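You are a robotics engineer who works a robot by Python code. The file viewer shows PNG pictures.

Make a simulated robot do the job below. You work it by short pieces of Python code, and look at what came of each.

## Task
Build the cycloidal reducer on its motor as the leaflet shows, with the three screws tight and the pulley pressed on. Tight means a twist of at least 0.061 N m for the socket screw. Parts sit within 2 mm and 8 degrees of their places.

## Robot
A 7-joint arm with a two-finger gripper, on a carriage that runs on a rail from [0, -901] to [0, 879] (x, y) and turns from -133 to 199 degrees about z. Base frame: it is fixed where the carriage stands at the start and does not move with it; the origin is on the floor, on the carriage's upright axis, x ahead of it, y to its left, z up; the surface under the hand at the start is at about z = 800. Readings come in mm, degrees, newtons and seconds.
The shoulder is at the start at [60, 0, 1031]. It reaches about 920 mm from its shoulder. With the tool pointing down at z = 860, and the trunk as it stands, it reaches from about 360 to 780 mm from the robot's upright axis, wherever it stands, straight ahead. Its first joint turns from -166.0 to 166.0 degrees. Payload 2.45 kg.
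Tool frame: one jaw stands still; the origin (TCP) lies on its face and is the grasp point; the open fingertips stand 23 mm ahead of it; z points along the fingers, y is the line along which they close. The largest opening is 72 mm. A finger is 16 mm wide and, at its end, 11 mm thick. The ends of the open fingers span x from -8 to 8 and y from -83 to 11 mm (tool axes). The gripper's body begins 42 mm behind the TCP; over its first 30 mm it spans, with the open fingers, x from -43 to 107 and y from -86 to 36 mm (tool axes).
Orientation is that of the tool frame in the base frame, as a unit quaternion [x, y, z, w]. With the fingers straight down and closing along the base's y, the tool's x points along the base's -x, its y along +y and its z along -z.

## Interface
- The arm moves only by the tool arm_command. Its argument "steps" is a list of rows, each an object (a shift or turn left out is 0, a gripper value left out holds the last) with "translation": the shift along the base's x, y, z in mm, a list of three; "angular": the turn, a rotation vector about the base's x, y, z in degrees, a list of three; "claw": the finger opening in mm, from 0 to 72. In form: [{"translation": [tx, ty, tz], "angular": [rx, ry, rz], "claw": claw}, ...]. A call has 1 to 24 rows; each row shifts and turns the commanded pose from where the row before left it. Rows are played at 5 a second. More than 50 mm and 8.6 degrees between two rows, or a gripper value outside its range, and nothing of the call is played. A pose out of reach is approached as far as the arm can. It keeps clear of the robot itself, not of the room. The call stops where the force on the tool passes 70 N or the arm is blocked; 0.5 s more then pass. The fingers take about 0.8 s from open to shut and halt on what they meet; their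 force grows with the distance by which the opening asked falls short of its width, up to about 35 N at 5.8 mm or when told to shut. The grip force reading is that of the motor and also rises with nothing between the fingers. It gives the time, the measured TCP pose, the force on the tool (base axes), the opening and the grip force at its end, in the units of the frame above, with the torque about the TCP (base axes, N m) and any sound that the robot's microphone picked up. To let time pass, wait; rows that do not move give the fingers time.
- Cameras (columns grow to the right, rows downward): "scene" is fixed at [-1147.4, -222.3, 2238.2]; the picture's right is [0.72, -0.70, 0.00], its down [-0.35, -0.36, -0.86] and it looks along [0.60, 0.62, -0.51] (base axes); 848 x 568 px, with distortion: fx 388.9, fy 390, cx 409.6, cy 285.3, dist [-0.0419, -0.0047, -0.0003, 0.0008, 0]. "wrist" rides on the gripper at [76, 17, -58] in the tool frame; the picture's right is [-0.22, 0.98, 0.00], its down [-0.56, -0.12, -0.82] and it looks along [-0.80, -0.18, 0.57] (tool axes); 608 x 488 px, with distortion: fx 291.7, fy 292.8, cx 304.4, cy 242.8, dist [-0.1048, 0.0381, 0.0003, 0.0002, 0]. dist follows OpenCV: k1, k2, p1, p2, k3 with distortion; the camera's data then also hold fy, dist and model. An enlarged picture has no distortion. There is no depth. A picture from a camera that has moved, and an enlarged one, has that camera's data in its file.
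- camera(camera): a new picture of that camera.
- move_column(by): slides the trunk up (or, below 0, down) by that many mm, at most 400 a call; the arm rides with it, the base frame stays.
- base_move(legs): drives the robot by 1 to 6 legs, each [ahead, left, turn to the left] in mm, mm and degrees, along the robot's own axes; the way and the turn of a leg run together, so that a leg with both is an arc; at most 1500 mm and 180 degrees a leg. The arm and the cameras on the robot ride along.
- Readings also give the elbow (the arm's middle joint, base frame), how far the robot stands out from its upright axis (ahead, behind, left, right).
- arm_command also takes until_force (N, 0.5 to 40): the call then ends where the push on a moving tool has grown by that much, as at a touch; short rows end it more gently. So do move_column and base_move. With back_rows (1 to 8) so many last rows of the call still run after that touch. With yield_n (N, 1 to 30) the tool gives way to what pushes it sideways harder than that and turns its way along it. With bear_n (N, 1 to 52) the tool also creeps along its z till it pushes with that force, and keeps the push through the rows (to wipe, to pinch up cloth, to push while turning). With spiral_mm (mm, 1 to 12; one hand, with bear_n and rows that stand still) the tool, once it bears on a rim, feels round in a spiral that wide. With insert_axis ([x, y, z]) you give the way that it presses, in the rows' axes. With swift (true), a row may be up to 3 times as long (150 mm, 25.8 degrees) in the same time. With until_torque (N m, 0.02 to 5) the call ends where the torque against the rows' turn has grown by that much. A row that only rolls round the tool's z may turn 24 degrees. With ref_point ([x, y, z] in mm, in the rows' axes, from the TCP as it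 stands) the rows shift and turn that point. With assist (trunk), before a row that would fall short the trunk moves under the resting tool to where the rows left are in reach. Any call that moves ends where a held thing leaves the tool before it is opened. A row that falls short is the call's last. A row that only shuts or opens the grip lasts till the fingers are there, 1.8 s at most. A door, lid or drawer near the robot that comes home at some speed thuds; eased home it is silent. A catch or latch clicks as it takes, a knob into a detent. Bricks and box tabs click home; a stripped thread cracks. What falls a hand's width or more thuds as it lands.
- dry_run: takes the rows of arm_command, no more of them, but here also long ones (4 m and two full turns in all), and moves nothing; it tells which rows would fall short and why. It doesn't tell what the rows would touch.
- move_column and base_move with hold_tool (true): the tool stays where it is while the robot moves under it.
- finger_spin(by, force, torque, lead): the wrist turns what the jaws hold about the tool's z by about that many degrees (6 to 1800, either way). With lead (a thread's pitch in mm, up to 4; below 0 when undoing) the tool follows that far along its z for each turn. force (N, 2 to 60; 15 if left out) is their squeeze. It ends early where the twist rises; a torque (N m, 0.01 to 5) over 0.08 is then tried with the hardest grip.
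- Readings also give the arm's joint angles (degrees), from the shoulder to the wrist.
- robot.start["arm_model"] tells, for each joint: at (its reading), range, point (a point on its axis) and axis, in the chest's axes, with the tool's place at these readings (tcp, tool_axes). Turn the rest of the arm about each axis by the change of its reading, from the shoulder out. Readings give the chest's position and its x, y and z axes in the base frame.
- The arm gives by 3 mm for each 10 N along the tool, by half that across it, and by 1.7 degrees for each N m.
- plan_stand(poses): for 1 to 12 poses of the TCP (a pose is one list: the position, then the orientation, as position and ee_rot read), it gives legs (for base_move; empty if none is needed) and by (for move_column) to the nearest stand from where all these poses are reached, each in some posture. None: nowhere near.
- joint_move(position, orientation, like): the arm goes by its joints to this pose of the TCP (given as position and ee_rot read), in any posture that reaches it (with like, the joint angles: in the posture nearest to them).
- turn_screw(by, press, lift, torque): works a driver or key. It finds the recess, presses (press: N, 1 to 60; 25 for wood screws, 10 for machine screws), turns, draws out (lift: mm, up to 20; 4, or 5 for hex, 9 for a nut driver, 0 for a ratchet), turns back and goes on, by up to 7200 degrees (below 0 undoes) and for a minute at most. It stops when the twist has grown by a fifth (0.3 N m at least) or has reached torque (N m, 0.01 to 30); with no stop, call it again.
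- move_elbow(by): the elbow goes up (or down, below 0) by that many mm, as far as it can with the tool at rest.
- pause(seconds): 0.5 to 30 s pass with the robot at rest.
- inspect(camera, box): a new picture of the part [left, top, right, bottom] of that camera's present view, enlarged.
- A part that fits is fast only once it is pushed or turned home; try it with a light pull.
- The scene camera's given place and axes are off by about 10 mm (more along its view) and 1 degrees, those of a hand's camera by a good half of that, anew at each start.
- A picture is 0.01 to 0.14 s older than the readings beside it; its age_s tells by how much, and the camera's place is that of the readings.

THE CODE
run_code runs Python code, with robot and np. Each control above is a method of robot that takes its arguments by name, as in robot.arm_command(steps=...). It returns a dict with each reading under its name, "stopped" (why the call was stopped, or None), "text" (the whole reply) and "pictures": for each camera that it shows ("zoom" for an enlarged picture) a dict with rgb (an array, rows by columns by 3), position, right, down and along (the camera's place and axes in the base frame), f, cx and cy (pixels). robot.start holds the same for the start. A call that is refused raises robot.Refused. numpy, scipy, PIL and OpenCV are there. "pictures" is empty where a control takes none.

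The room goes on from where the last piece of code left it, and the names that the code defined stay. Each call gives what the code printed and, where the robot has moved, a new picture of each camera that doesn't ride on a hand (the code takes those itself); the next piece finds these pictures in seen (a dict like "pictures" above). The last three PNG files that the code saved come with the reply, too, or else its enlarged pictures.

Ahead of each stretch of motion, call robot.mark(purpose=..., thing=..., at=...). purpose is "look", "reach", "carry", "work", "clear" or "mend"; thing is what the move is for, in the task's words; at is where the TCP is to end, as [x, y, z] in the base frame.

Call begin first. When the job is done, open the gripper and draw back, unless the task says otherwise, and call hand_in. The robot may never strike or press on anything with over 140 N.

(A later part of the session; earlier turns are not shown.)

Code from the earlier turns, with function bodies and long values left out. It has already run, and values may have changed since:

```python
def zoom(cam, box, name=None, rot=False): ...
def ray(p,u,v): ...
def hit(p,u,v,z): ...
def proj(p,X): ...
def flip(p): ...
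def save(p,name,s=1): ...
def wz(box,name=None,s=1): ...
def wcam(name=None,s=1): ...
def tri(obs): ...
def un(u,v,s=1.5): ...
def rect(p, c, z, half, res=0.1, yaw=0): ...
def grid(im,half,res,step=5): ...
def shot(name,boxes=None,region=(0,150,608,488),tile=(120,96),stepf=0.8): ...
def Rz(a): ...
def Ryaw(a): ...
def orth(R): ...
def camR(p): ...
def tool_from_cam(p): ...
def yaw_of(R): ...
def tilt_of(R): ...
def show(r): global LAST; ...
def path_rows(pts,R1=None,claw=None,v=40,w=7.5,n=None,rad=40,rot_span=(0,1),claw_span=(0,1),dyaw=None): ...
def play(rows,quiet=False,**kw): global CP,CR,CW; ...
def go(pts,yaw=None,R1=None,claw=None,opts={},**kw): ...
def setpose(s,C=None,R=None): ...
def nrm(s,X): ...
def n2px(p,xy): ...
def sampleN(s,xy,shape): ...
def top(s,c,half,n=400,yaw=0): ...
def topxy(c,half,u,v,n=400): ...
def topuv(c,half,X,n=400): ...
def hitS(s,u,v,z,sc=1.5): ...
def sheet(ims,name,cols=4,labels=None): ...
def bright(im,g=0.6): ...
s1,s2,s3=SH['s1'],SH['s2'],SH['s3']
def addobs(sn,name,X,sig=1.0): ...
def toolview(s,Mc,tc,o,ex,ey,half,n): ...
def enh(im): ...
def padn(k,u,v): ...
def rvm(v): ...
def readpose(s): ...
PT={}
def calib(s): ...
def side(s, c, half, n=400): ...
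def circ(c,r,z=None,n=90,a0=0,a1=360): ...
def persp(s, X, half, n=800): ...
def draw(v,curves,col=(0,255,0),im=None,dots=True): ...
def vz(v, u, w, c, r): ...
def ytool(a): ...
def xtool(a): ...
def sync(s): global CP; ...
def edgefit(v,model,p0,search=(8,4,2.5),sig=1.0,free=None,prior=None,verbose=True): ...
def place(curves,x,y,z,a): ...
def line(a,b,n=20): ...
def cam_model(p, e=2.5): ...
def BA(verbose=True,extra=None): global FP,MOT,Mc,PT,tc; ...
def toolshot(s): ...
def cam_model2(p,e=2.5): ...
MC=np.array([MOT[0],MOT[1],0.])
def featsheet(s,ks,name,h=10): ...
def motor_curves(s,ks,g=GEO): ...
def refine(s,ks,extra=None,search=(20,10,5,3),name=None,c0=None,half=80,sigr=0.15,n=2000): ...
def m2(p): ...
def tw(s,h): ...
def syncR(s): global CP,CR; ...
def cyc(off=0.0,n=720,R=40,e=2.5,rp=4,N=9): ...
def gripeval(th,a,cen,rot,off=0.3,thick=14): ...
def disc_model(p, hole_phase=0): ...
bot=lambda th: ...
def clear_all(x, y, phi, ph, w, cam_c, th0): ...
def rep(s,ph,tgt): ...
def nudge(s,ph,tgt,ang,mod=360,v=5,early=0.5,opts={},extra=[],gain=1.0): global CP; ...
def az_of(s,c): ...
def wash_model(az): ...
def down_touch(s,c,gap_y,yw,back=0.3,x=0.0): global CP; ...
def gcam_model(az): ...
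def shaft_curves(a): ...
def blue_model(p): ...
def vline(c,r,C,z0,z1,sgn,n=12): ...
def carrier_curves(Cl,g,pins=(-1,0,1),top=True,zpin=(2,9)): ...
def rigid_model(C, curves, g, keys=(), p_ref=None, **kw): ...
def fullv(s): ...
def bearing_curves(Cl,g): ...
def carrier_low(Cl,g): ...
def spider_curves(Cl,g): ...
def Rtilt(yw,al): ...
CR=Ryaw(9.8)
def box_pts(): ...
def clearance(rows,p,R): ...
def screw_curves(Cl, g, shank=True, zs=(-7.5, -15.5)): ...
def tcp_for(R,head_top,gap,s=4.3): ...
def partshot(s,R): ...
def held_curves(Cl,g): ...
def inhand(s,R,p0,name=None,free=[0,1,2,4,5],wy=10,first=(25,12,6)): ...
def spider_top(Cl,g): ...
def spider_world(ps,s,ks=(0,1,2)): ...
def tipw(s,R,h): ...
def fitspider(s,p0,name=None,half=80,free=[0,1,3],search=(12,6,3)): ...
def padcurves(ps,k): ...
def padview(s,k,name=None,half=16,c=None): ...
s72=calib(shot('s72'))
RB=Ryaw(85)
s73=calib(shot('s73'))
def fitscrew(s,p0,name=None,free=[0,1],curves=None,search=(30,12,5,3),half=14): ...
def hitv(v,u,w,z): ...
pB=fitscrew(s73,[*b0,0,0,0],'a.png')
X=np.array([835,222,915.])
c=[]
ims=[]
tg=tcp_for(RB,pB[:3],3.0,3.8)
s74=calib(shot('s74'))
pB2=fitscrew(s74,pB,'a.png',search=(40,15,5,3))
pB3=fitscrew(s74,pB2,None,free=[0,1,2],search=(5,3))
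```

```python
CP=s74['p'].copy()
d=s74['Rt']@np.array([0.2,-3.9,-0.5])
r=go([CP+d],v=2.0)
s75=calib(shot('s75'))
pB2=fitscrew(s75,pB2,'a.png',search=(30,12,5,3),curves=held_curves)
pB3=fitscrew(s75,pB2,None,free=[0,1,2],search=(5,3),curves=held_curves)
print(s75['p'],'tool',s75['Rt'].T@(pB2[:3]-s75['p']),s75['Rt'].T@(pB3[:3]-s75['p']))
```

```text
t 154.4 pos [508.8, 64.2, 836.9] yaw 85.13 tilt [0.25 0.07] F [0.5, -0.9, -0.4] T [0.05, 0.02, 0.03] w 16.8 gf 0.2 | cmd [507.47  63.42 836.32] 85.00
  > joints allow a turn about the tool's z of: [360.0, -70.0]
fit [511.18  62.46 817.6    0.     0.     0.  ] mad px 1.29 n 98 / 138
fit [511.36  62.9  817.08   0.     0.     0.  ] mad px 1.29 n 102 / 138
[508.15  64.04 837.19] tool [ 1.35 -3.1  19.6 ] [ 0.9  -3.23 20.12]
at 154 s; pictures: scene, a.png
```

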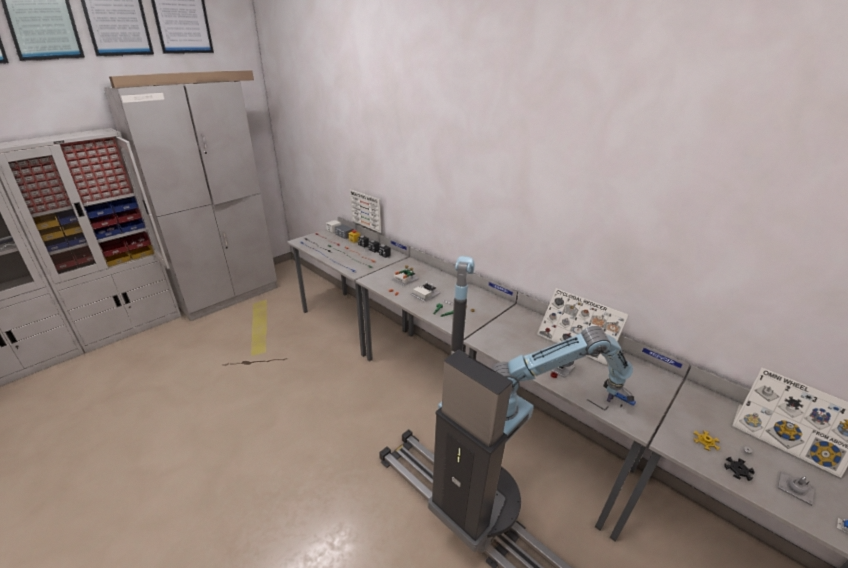

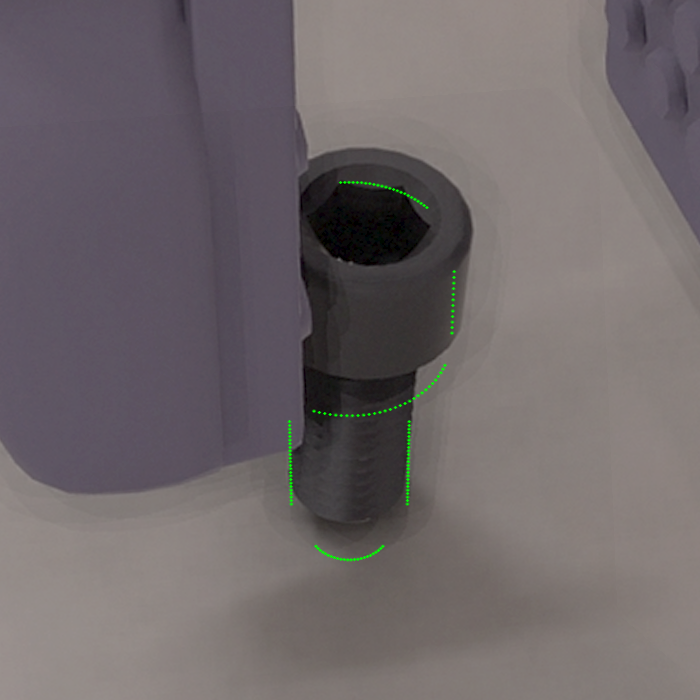

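```python
v=persp(s75,pB3[:3]*0+np.array([511.31,62.68,817.6])-np.array([0,0,6]),14,700)
b=hitv(v,366,213,817.6);print(b)
p1=fitscrew(s75,[*b,0,0,0],None,search=(15,8,4),curves=held_curves)
p2=fitscrew(s75,p1,'a.png',free=[0,1,4,5],search=(10,5,3),curves=held_curves)
p3=fitscrew(s75,p2,None,free=[0,1,2,4,5],search=(5,3),curves=held_curves)
for p in (p1,p2,p3): print(s75['Rt'].T@(p[:3]-s75['p']))
print(s75['read'],s74['read'])
```

```text
[512.59  64.   817.6 ]
fit [512.48  63.97 817.6    0.     0.     0.  ] mad px 0.88 n 120 / 138
fit [512.55  63.88 817.6    0.     1.38   0.36] mad px 0.49 n 127 / 138
fit [512.66  64.07 817.38   0.     1.34   0.48] mad px 0.37 n 122 / 138
[-0.27 -4.26 19.6 ]
[-0.19 -4.34 19.6 ]
[-0.38 -4.42 19.82]
{'stopped': None, 'text': "time: 154.4\nposition: [508.8, 64.2, 836.9]\nee_rot: [-0.676, 0.736, -0.001, 0.002]\ncontact_force: [0.5, -0.9, -0.4]\ntorque: [0.05, 0.02, 0.03]\nwidth: 16.8\ngripper_force: 0.2\njoint angles: [48.2, 52.4, 17.8, 92.7, -34.2, 44.6, -116.1]\nelbow: [294.9, 151.7, 1250.4]\njoints allow a turn about the tool's z of: [360.0, -70.0]\ntrunk travel left (down, up): [-514.0, 76.0]\nrobot x, y, heading: [0.9, 403.3, -0.3]\nstands out: [590.0, 228.0, 687.0, 1515.0]\nchest position: [0.3, 404.2, 1031.2]\nchest axes: [[1.0, -0.0069, 0.0], [0.0069, 1.0, 0.0001], [0.0, -0.0001, 1.0]]", 'time': 154.4, 'position': [508.8, 64.2, 836.9], 'ee_rot': [-0.676, 0.736, -0.001, 0.002], 'contact_force': [0.5, -0.9, -0.4], 'torque': [0.05, 0.02, 0.03], 'width': 16.8, 'gripper_force': 0.2, 'joint angles': [48.2, 52.4, 17.8, 92.7, -34.2, 44.6, -116.1], 'elbow': [294.9, 151.7, 1250.4], "joints allow a turn about the tool's z of": [360.0, -70.0], 'trunk travel left (down, up)': [-514.0, 76.0], 'robot x, y, heading': [0.9, 403.3, -0.3], 'stands out':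 [590.0, 228.0, 687.0, 1515.0], 'chest position': [0.3, 404.2, 1031.2], 'chest axes': [[1.0, -0.0069, 0.0], [0.0069, 1.0, 0.0001], [0.0, -0.0001, 1.0]]} {'stopped': None, 'text': "time: 153.6\nposition: [504.3, 63.8, 835.6]\nee_rot: [-0.676, 0.736, -0.001, 0.002]\ncontact_force: [-0.1, 0.3, 0.4]\ntorque: [0.0, -0.04, 0.01]\nwidth: 16.8\ngripper_force: 0.1\njoint angles: [48.5, 52.1, 17.8, 93.6, -34.2, 44.0, -116.0]\nelbow: [294.0, 153.6, 1250.0]\njoints allow a turn about the tool's z of: [360.0, -70.0]\ntrunk travel left (down, up): [-514.0, 76.0]\nrobot x, y, heading: [0.9, 403.3, -0.3]\nstands out: [585.0, 228.0, 687.0, 1515.0]\nchest position: [0.3, 404.2, 1031.2]\nchest axes: [[1.0, -0.0069, 0.0], [0.0069, 1.0, 0.0], [0.0, 0.0, 1.0]]", 'time': 153.6, 'position': [504.3, 63.8, 835.6], 'ee_rot': [-0.676, 0.736, -0.001, 0.002], 'contact_force': [-0.1, 0.3, 0.4], 'torque': [0.0, -0.04, 0.01], 'width': 16.8, 'gripper_force': 0.1, 'joint angles': [48.5, 52.1, 17.8, 93.6, -34.2, 44.0, -116.0], 'elbow': [294.0, 153.6, 1250.0], "joints allow a turn about the tool's z of": [360.0, -70.0], 'trunk travel left (down, up)': [-514.0, 76.0], 'robot x, y, heading': [0.9, 403.3, -0.3], 'stands out': [585.0, 228.0, 687.0, 1515.0], 'chest position': [0.3, 404.2, 1031.2], 'chest axes': [[1.0, -0.0069, 0.0], [0.0069, 1.0, 0.0], [0.0, 0.0, 1.0]]}
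at 154 s; pictures: a.png
```

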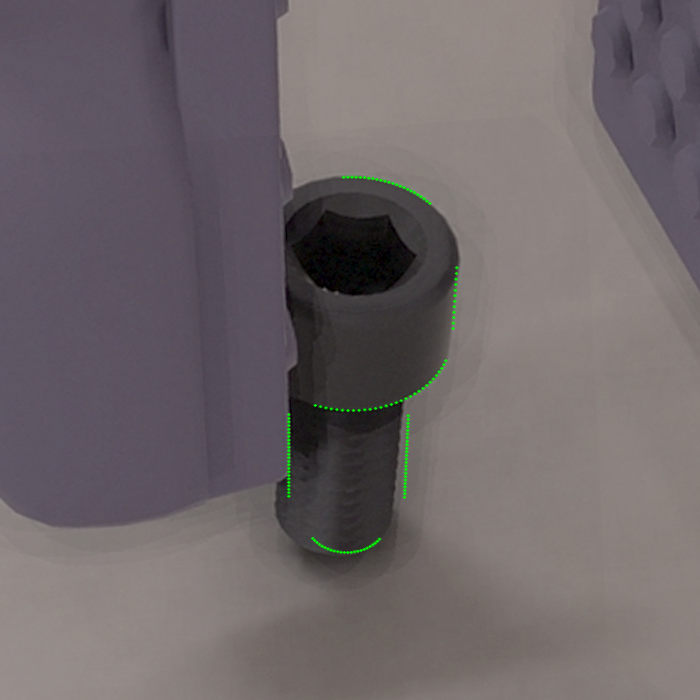

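```python
CP=s75['p'].copy()
r=play([dict(translation=[-0.3,0,-0.6],claw=0)]+[dict(claw=0)]*3)
s76=calib(shot('s76'))
RSB=s76['Rt'].copy()
h0=np.r_[RSB@np.array([-0.2,-3.6,19.2]),0,0,0]
hB=inhand(s76,RSB,h0,name='h.png')
print(hB)
```

```text
t 155.8 pos [507.2, 64.4, 835.5] yaw 85.13 tilt [ 0.32 -0.01] F [0.7, 0.5, 2.9] T [0.03, -0.05, -0.04] w 8.1 gf 34.7 | cmd [507.85  64.04 836.59] 85.00
  > mean force: [0.79, 0.2, 2.42]
  > joints allow a turn about the tool's z of: [360.0, -70.0]
fit [  3.57  -0.44 -19.18   0.     0.96   1.29] mad px 0.43 n 112 / 138
tool [ 0.14 -3.49 19.2 ] w/2 4.05
[  3.57  -0.44 -19.18   0.     0.96   1.29]
at 156 s; pictures: scene, h.png
```

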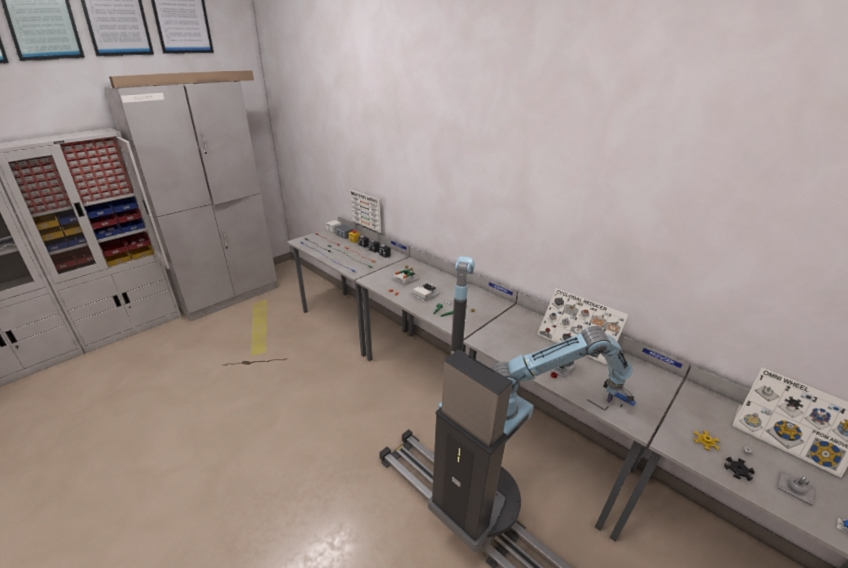

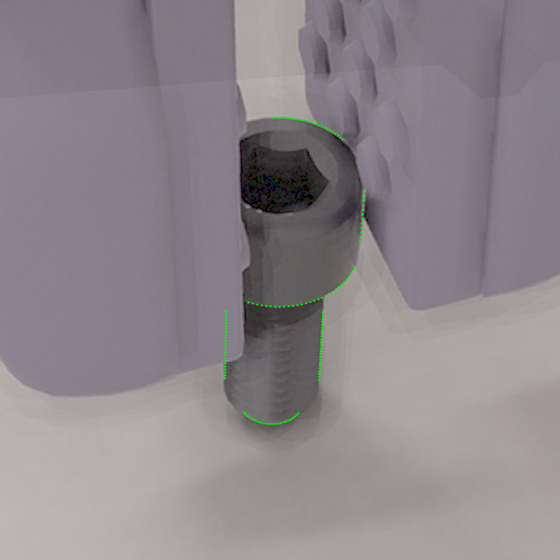

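```python
off=tipw(dict(p=np.zeros(3),Rt=RB),RSB,hB);print(off)
tg=np.array([PT['post1'][0],PT['post1'][1],909.5])-off;print(tg)
robot.mark(purpose='carry',thing='screw',at=[float(tg[0]),float(tg[1]),930.0])
p0=CP.copy()
rows=path_rows([p0+np.array([0,0,45]),np.array([590,270,965]),np.array([tg[0],tg[1],968]),tg],R1=RB,v=35,rad=25)
print(len(rows),clearance(rows,CP,CR))
r=play(rows)
s77=calib(shot('s77'))
refine(s77,['pin8','pin0','pin1','pin2'],name='r.png')
hB=inhand(s77,RSB,hB,name='h.png')
t=tipw(s77,RSB,hB);print(t,t-PT['post1'])
```

```text
[  2.99  -0.16 -36.19]
[628.84 368.52 945.69]
14 [191.3, 190.8, 172.6, 144.5, 118.9, 97.7, 84.3, 55.9, 35.3, 31.7, 28.6, 28.8, 18.5, 11.7]
t 159.1 pos [628.4, 367.2, 944.0] yaw 85.13 tilt [0.25 0.07] F [0.7, -0.4, 0.5] T [0.03, -0.01, 0.01] w 8.1 gf 34.9 | cmd [628.84 368.52 945.69] 85.00
  > joints allow a turn about the tool's z of: [360.0, -90.0]
fit [ 0.76  1.71 -1.15 -0.01 -0.03 -0.14] mad px 1.25 n 99 / 280
tool [626.74 365.62 946.6 ] yaw 85.24 tilt [0.18 0.04] vs reading [-0.75 -1.59  1.13]
fit [  3.52  -0.52 -19.07   0.     0.93   1.27] mad px 0.35 n 116 / 138
tool [ 0.23 -3.45 19.09] w/2 4.05
[629.8  365.4  910.53] [-2.03 -2.96 16.48]
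at 159 s; pictures: scene, r.png, h.png
```

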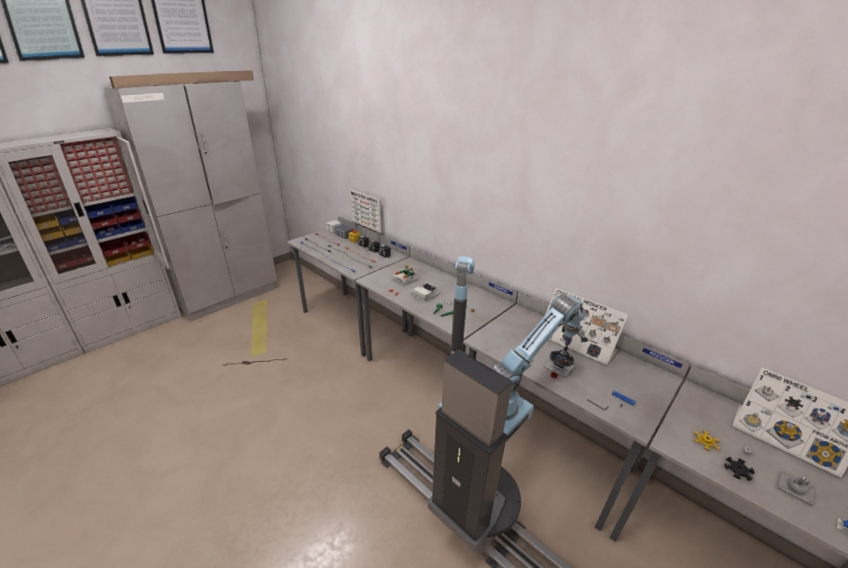

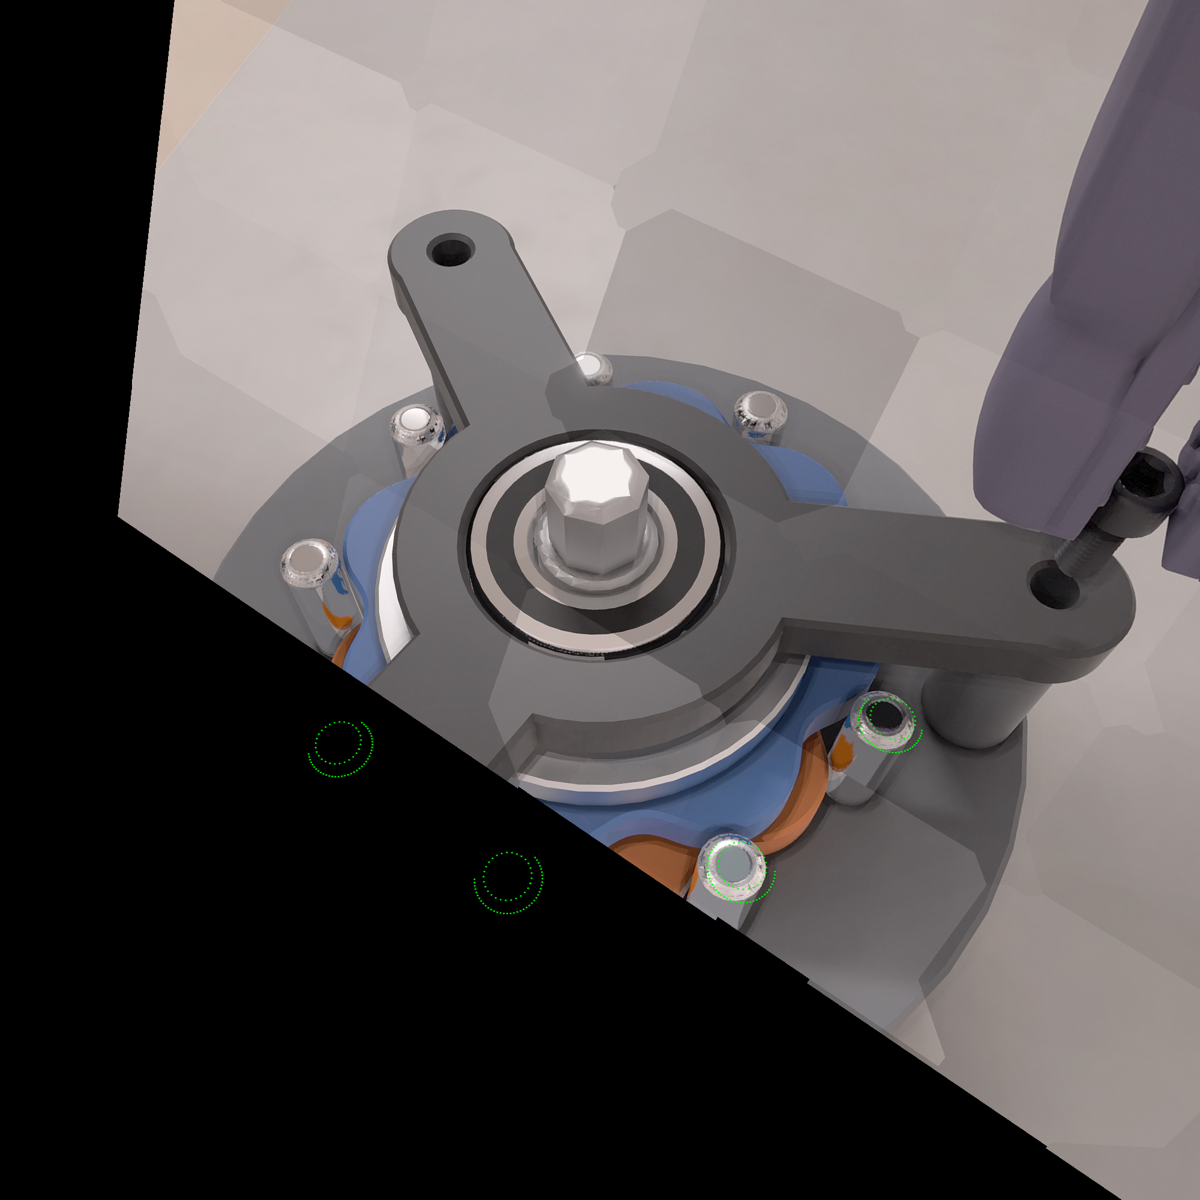

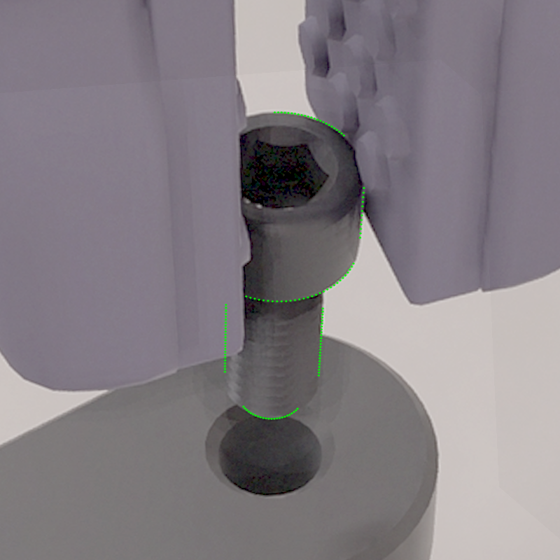

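```python
s77=calib(shot('s77'))
refine(s77,['pin1','pin2','pin4','pin6','pin7'],name='r.png')
t=tipw(s77,RSB,hB);print(t,t-PT['post1'])
def fitpad(s,k,c0=None,name=None,half=14):
    c0=PT['post%d'%k][:2] if c0 is None else c0
    v=persp(s,np.array([c0[0],c0[1],900]),half,800); v['rgb']=bright(v['rgb'],0.55)
    a=np.degrees(np.arctan2(v['position'][1]-c0[1],v['position'][0]-c0[0]))
    ar=[-110,10,130][k]
    def m(p):
        return [circ(p[:2],3.6,p[2],n=60,a0=a-130,a1=a+130),circ(p[:2],8.8,p[2],n=60,a0=ar-95,a1=ar+95)]
    p=edgefit(v,m,np.array([c0[0],c0[1],902.19]),search=(16,8,4),free=[0,1])
    if name: save(draw(v,m(p)),name)
    print('pad',k,p[:2],p[:2]-PT['post%d'%k][:2])
    return p
q1=fitpad(s77,1,name='a.png'); q2=fitpad(s77,2,name='b.png')
```

```text
fit [-0.5   1.17  0.   -0.01 -0.12 -0.01] mad px 0.27 n 309 / 350
tool [628.11 366.04 945.37] yaw 85.11 tilt [0.08 0.04] vs reading [ 0.62 -1.17 -0.11]
[631.11 365.82 909.29] [-0.72 -2.54 15.24]
fit [631.89 367.89 902.19] mad px 1.43 n 91 / 120
pad 1 [631.89 367.89] [ 0.06 -0.47]
fit [542.25 399.92 902.19] mad px 2.06 n 113 / 120
pad 2 [542.25 399.92] [-0.07 -1.03]
at 159 s; pictures: r.png, a.png, b.png
```

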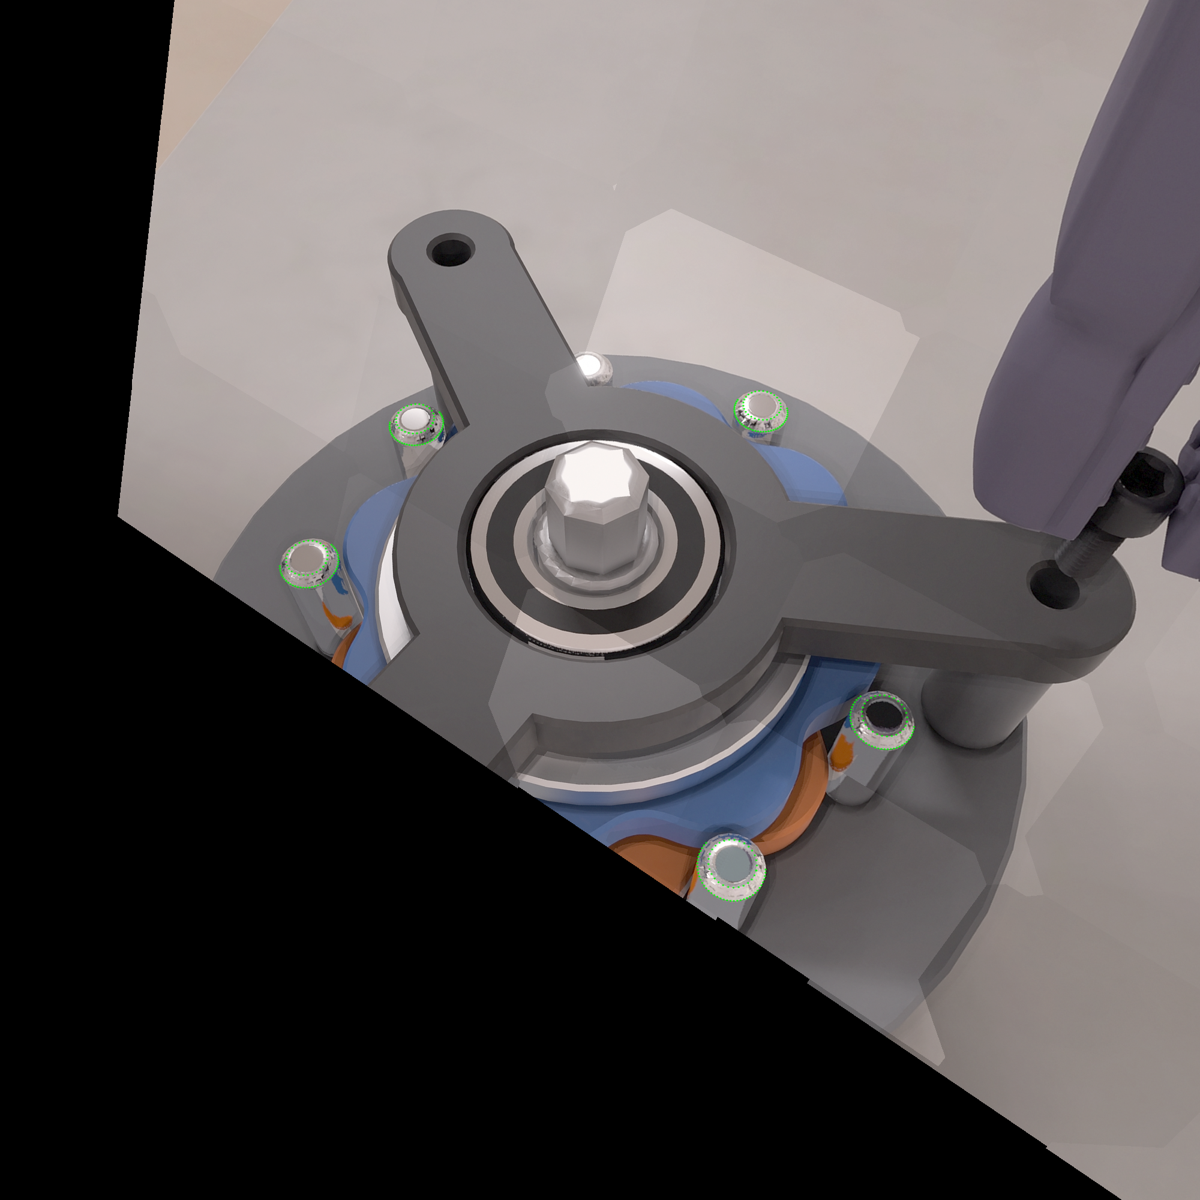

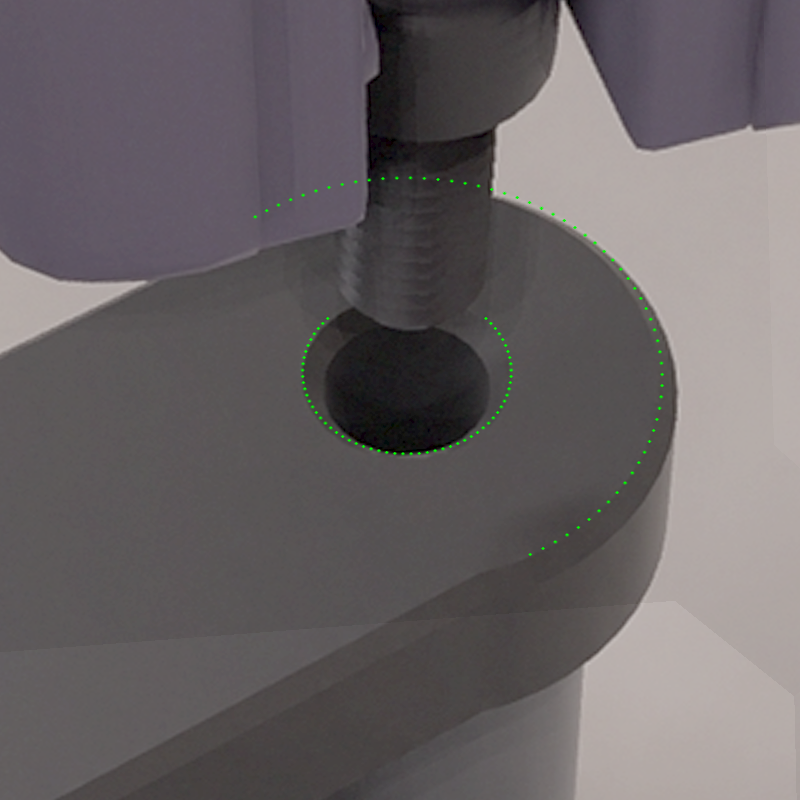

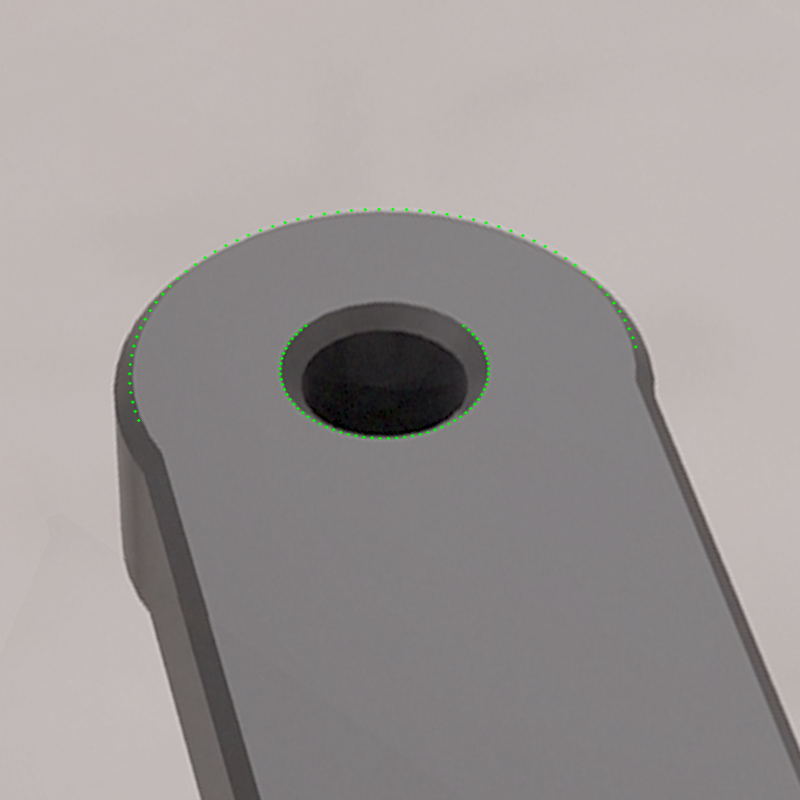

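```python
CP=s77['p'].copy()
r=go([CP+np.array([0.6,1.9,-2]),CP+np.array([0.6,1.9,-4.8])],v=2.5,opts=dict(until_force=4))
s78=calib(shot('s78'))
refine(s78,['pin1','pin2','pin4','pin6','pin7'])
t=tipw(s78,RSB,hB);print(t,t-PT['post1'])
q1=fitpad(s78,1,name='a.png')
```

```text
t 160.2 pos [628.3, 368.8, 940.9] yaw 85.13 tilt [0.25 0.07] F [0.1, -0.4, -0.4] T [-0.01, 0.01, 0.03] w 8.1 gf 34.8 | cmd [628.71 367.94 940.57] 85.00
  > joints allow a turn about the tool's z of: [360.0, -100.0]
fit [-0.62  0.54 -0.23  0.   -0.11 -0.05] mad px 0.30 n 314 / 350
tool [628.97 368.29 940.91] yaw 85.10 tilt [0.1  0.07] vs reading [ 0.71 -0.49  0.13]
[631.98 368.08 904.83] [ 0.14 -0.28 10.78]
fit [631.88 367.88 902.19] mad px 1.31 n 87 / 120
pad 1 [631.88 367.88] [ 0.05 -0.48]
at 160 s; pictures: scene, a.png
```

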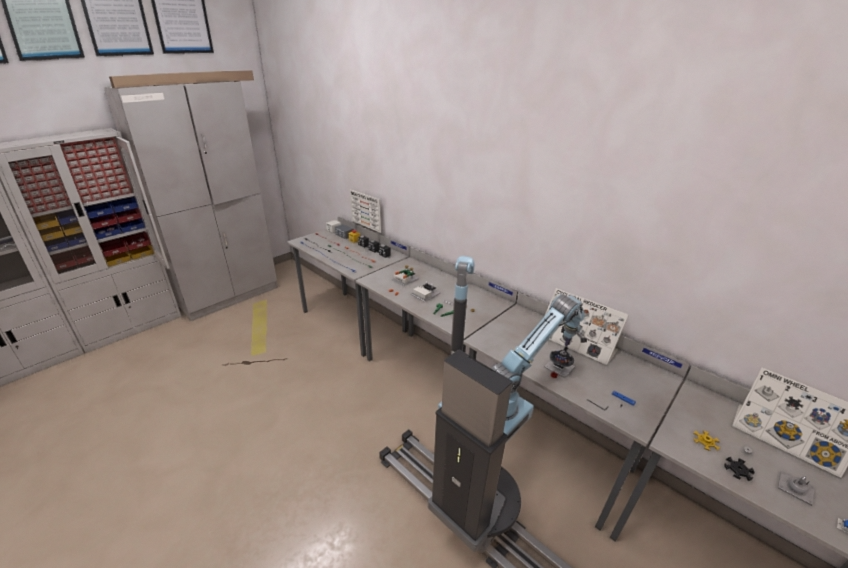

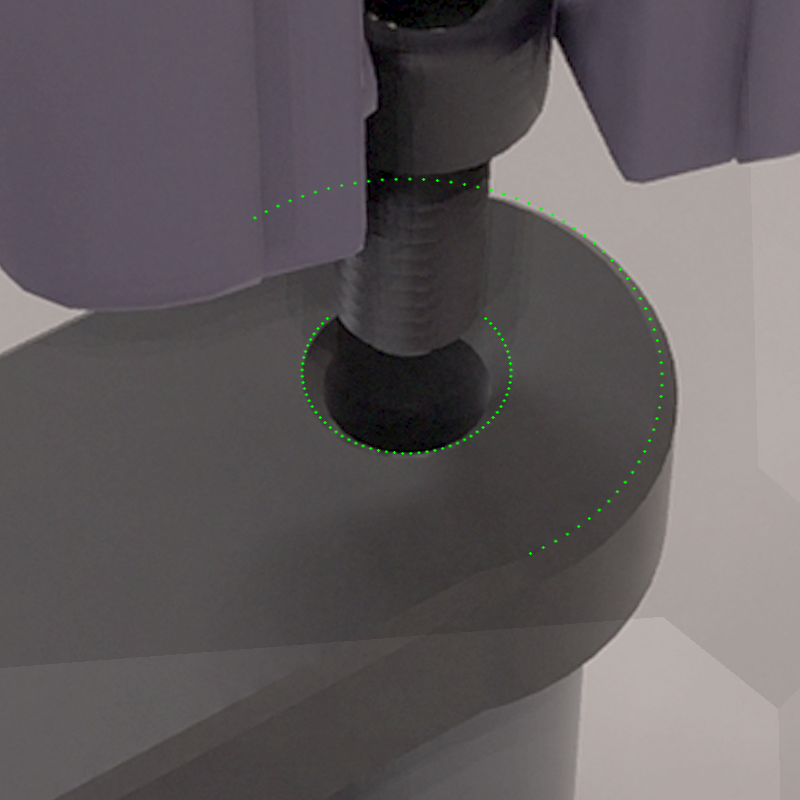

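```python
CP=s78['p'].copy()
r=go([CP+np.array([-0.1,0.2,-3]),CP+np.array([-0.1,0.2,-13])],v=2.2,opts=dict(until_force=4))
s79=calib(shot('s79'))
refine(s79,['pin1','pin2','pin4','pin6','pin7'])
hB2=inhand(s79,RSB,hB,name='h.png',first=(8,5,3))
t=tipw(s79,RSB,hB);print(t,t-PT['post1'])
q1=fitpad(s79,1,name='a.png');q2=fitpad(s79,2)
```

```text
t 162.3 pos [628.3, 371.7, 929.2] yaw 85.13 tilt [0.25 0.07] F [0.8, 0.5, 0.4] T [0.0, 0.04, 0.0] w 8.1 gf 34.7 | cmd [628.3 371.7 929.2] 85.00
STOPPED: stopped in row 8: the force on the tool changed by as much as was asked; the commanded pose now lies on the row's line, as far along as the tool got
  > joints allow a turn about the tool's z of: [360.0, -100.0]
  > stopped in row 8: the force on the tool changed by as much as was asked; the commanded pose now lies on the row's line, as far along as the tool got
fit [-0.85  1.24  0.07 -0.09 -0.11  0.03] mad px 0.36 n 312 / 350
tool [628.79 370.21 929.59] yaw 85.13 tilt [0.1  0.13] vs reading [ 0.93 -1.34 -0.15]
fit [  4.27  -0.03 -20.1    0.     2.04   1.75] mad px 0.98 n 35 / 138
tool [-0.33 -4.14 20.12] w/2 4.05
[631.8  370.05 893.51] [-0.03  1.68 -0.53]
fit [631.98 369.1  902.19] mad px 0.90 n 70 / 120
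pad 1 [631.98 369.1 ] [0.15 0.74]
fit [542.3  400.6  902.19] mad px 1.82 n 114 / 120
pad 2 [542.3 400.6] [-0.02 -0.34]
at 162 s; pictures: scene, h.png, a.png
```

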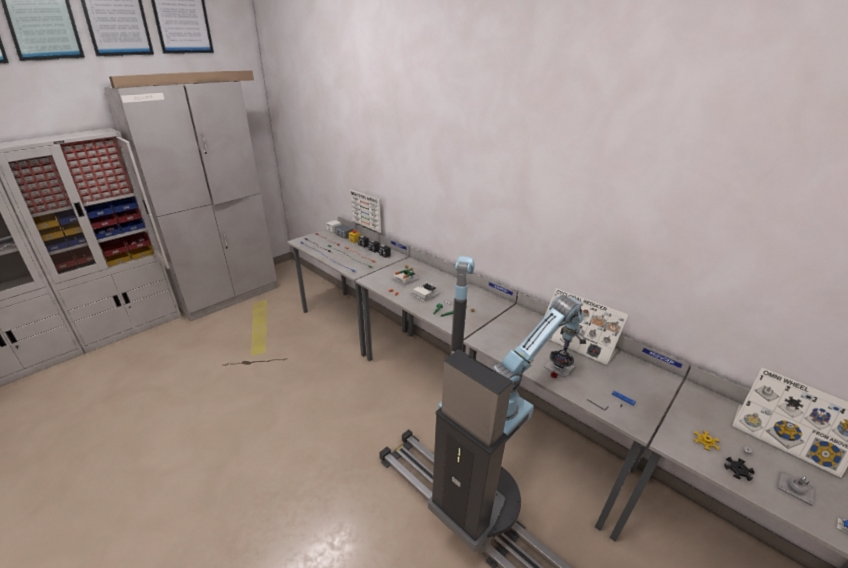

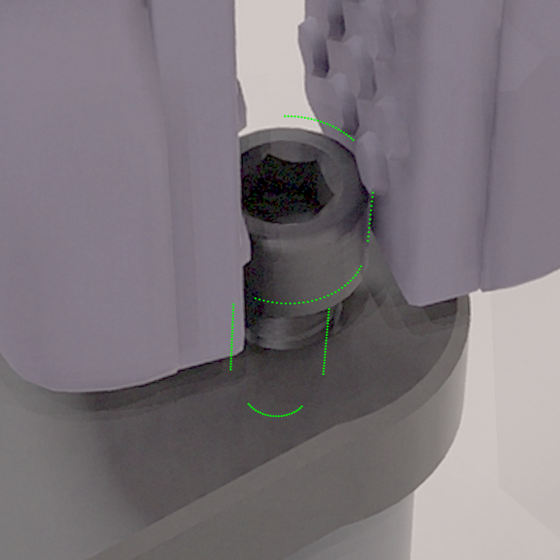

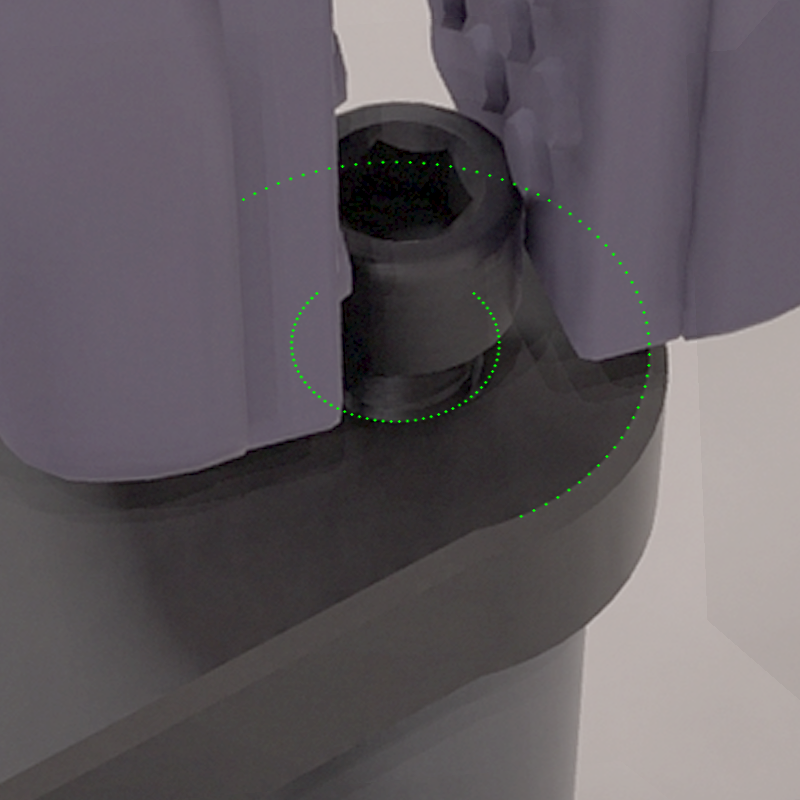

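```python
def fithead(s,p0,name=None,free=[0,1],left=False,half=9,search=(25,10,5,3)):
    p0=np.array(p0,float)
    v=persp(s,p0[:3]-np.array([0,0,2.5]),half,700); v['rgb']=bright(v['rgb'],0.5)
    a=np.degrees(np.arctan2(v['position'][1]-p0[1],v['position'][0]-p0[0]))
    def m(p):
        c=p[:2]; z=p[2]
        cs=[circ(c,3.9,z-0.2,n=30,a0=a+110,a1=a+(250 if left else 200)),circ(c,4.06,z-5.26,n=30,a0=a-(70 if left else 20),a1=a+70),circ(c,2.83,z,n=40,a0=a-(180 if left else 50),a1=a+(180 if left else 230))]
        e=c+4.06*np.array([np.cos(np.radians(a+88)),np.sin(np.radians(a+88))])
        cs.append(np.array([[e[0],e[1],z-t] for t in np.linspace(1,4.8,12)]))
        if left:
            e=c+4.06*np.array([np.cos(np.radians(a-88)),np.sin(np.radians(a-88))])
            cs.append(np.array([[e[0],e[1],z-t] for t in np.linspace(1,4.8,12)]))
        return cs
    p=edgefit(v,m,p0,search=search,free=free)
    if name: save(draw(v,m(p)),name)
    return p
# check on A (free standing, s72) and B on the table
pA=fithead(s72,[*PT['post0'][:2],911.0],'b.png',free=[0,1]); print(pA-PT['post0'])
pA=fithead(s72,[*PT['post0'][:2],911.0],'b.png',free=[0,2]); print(pA-PT['post0'])
p=fithead(s79,[*PT['post1'][:2],911.0],'a.png',free=[0,1]); print(p-PT['post1'])
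p=fithead(s79,[*PT['post1'][:2],911.0],None,free=[0,2]); print(p-PT['post1'])
p=fithead(s79,p,None,free=[0,1,2]); print(p-PT['post1'])
```

```text
fit [558.84 307.26 911.  ] mad px 1.18 n 91 / 112
[-0.01  0.12 16.95]
fit [558.81 307.14 911.04] mad px 0.77 n 82 / 112
[-0.05  0.   16.99]
fit [631.78 368.31 911.  ] mad px 1.01 n 83 / 112
[-0.05 -0.06 16.95]
fit [631.82 368.36 910.93] mad px 0.87 n 86 / 112
[-0.01  0.   16.88]
fit [632.63 369.97 909.14] mad px 0.58 n 102 / 112
[ 0.8   1.6  15.09]
at 162 s; pictures: b.png, a.png
```

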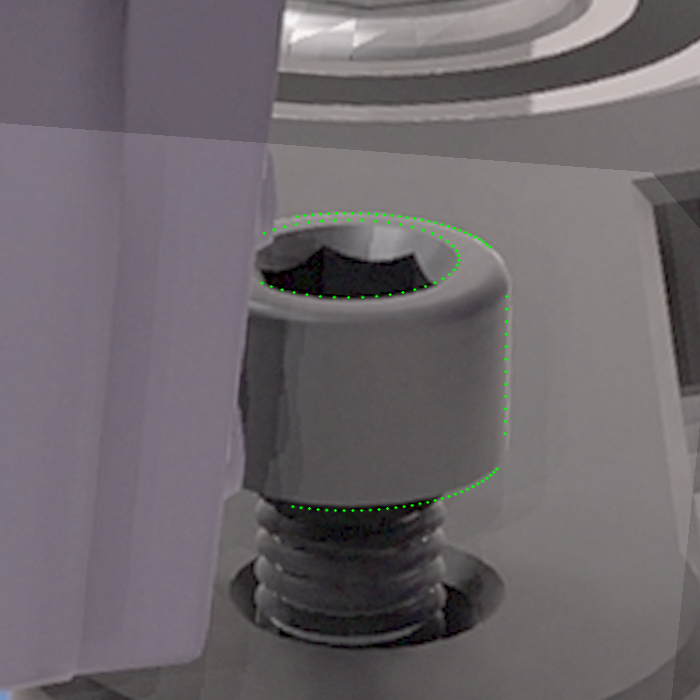

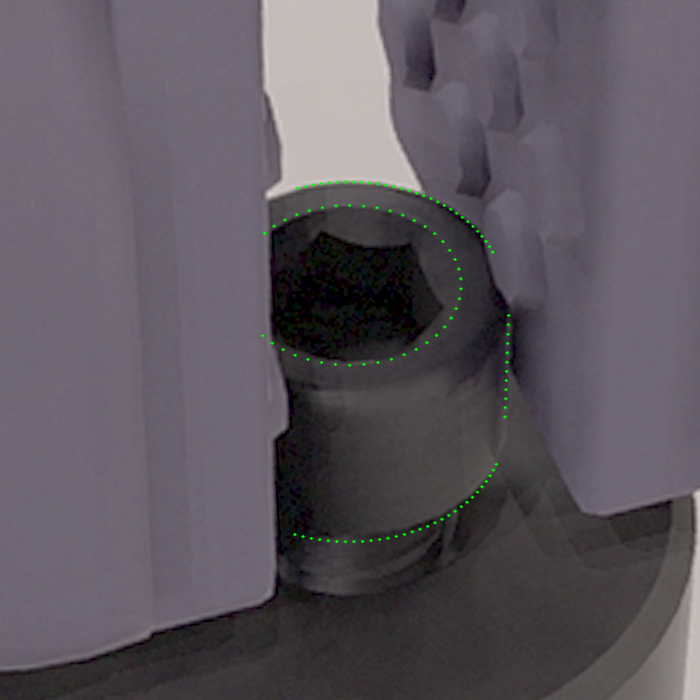

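```python
robot.mark(purpose='work',thing='screw',at=[628.5,368.5,926.5])
r=robot.finger_spin(by=720,force=20,torque=0.12,lead=0.8)
print(r['text'])
show(r)
s80=calib(shot('s80'))
print(s80['p'],yaw_of(s80['Rt']))
save(persp(s80,np.array([MC[0],MC[1],898]),85,1200),'r.png')
```

```text
time: 220.7
position: [633.2, 368.7, 932.6]
ee_rot: [-0.612, 0.791, -0.001, 0.002]
contact_force: [0.2, -0.3, 0.4]
mean force: [-0.08, -0.16, 0.0]
torque: [-0.02, 0.01, 0.01]
width: 0.0
gripper_force: 25.7
joint angles: [14.1, 44.2, 17.4, 88.5, -31.1, 57.7, -82.4]
elbow: [364.2, 334.1, 1296.7]
trunk travel left (down, up): [-514.0, 76.0]
robot x, y, heading: [0.9, 403.3, -0.3]
stands out: [714.0, 228.0, 687.0, 1515.0]
chest position: [0.2, 404.2, 1031.2]
chest axes: [[1.0, -0.0069, 0.0], [0.0069, 1.0, 0.0], [0.0, 0.0, 1.0]]
fingers rolled: 371.0
strokes: 4
stopped: the grip shut on nothing
t 220.7 pos [633.2, 368.7, 932.6] yaw 75.46 tilt [0.25 0.05] F [0.2, -0.3, 0.4] T [-0.02, 0.01, 0.01] w 0.0 gf 25.7 | cmd [628.3 371.7 929.2] 85.00
STOPPED: the grip shut on nothing
  > mean force: [-0.08, -0.16, 0.0]
  > fingers rolled: 371.0
  > strokes: 4
  > stopped: the grip shut on nothing
[632.33 368.41 932.96] 75.48660809011365
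at 221 s; pictures: scene, r.png
```

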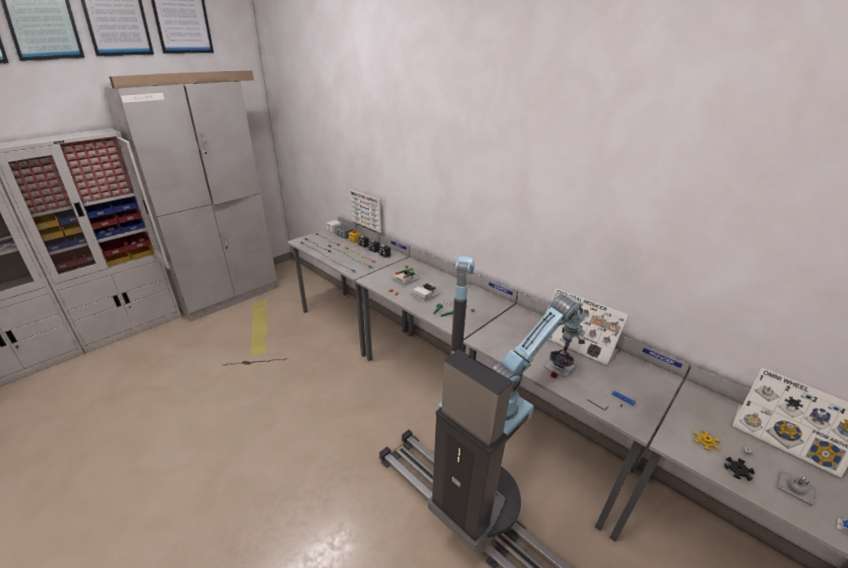

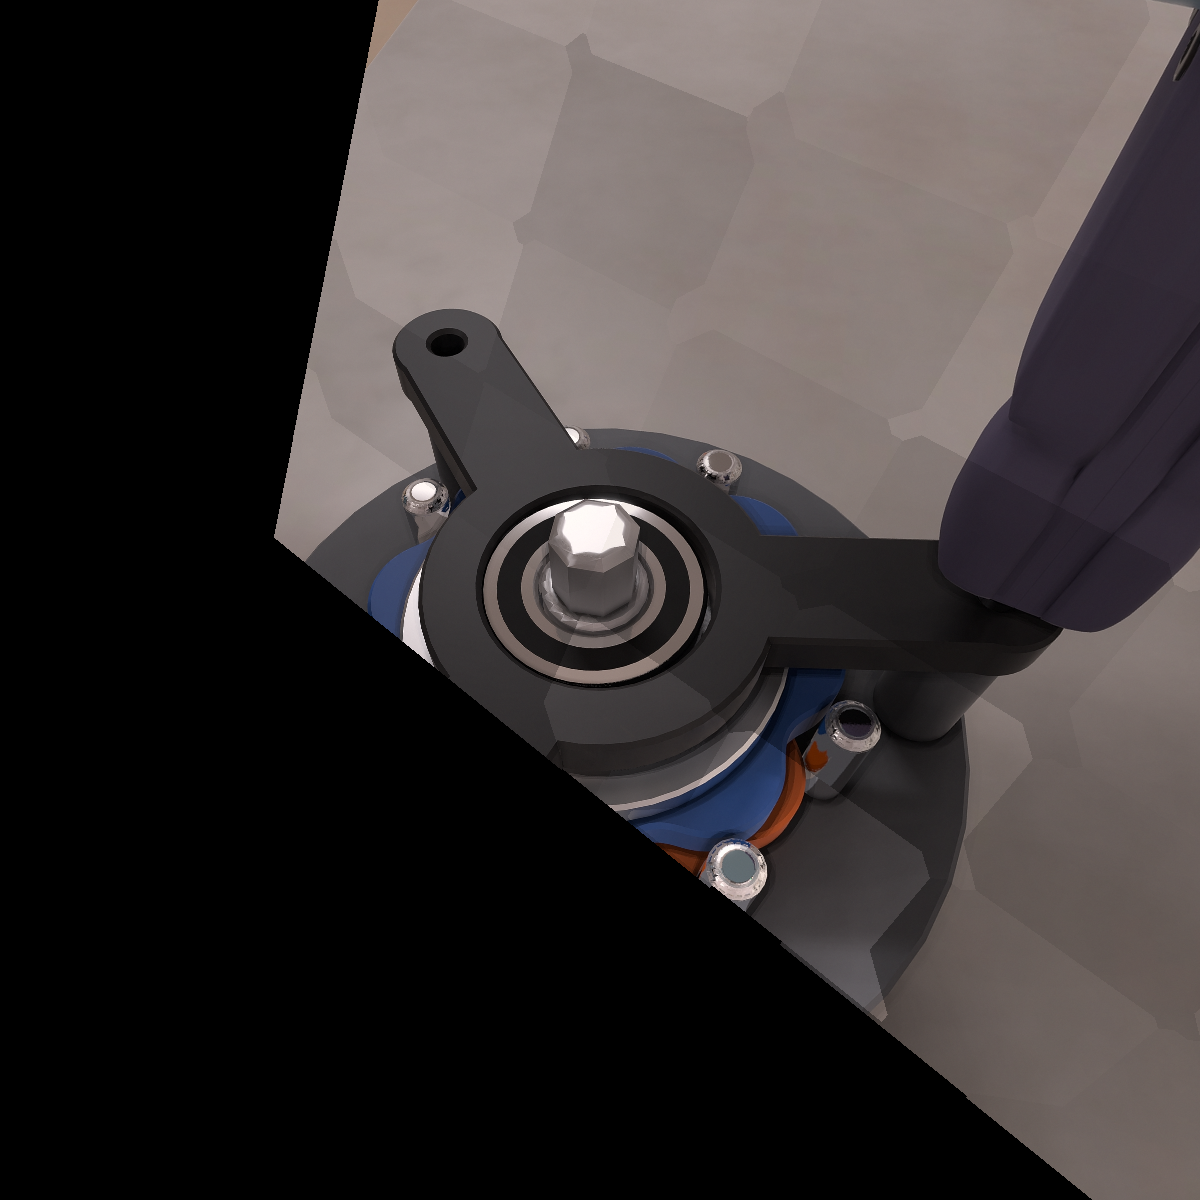

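```python
refine(s80,['pin1','pin2','pin4','pin6'])
v=persp(s80,np.array([*PT['post1'][:2],906]),18,900); v['rgb']=bright(v['rgb'],0.45)
c=PT['post1'][:2]
save(draw(v,[circ(c,4.06,910.1,n=30),circ(c,4.06,904.85,n=30),circ(c,3.6,902.19,n=30)]),'a.png')
save(v,'b.png')
zoom('scene',[545,335,585,385],'c.png')
q1=fitpad(s80,1);q2=fitpad(s80,2)
```

```text
fit [-0.27  1.43 -0.65 -0.36  0.06 -0.18] mad px 1.18 n 218 / 280
tool [632.53 366.86 933.71] yaw 75.67 tilt [0.37 0.46] vs reading [ 0.2  -1.55  0.75]
fit [631.86 368.75 902.19] mad px 1.38 n 50 / 120
pad 1 [631.86 368.75] [0.03 0.39]
fit [541.5  400.2  902.19] mad px 0.76 n 113 / 120
pad 2 [541.5 400.2] [-0.82 -0.75]
at 221 s; pictures: a.png, b.png, c.png
```

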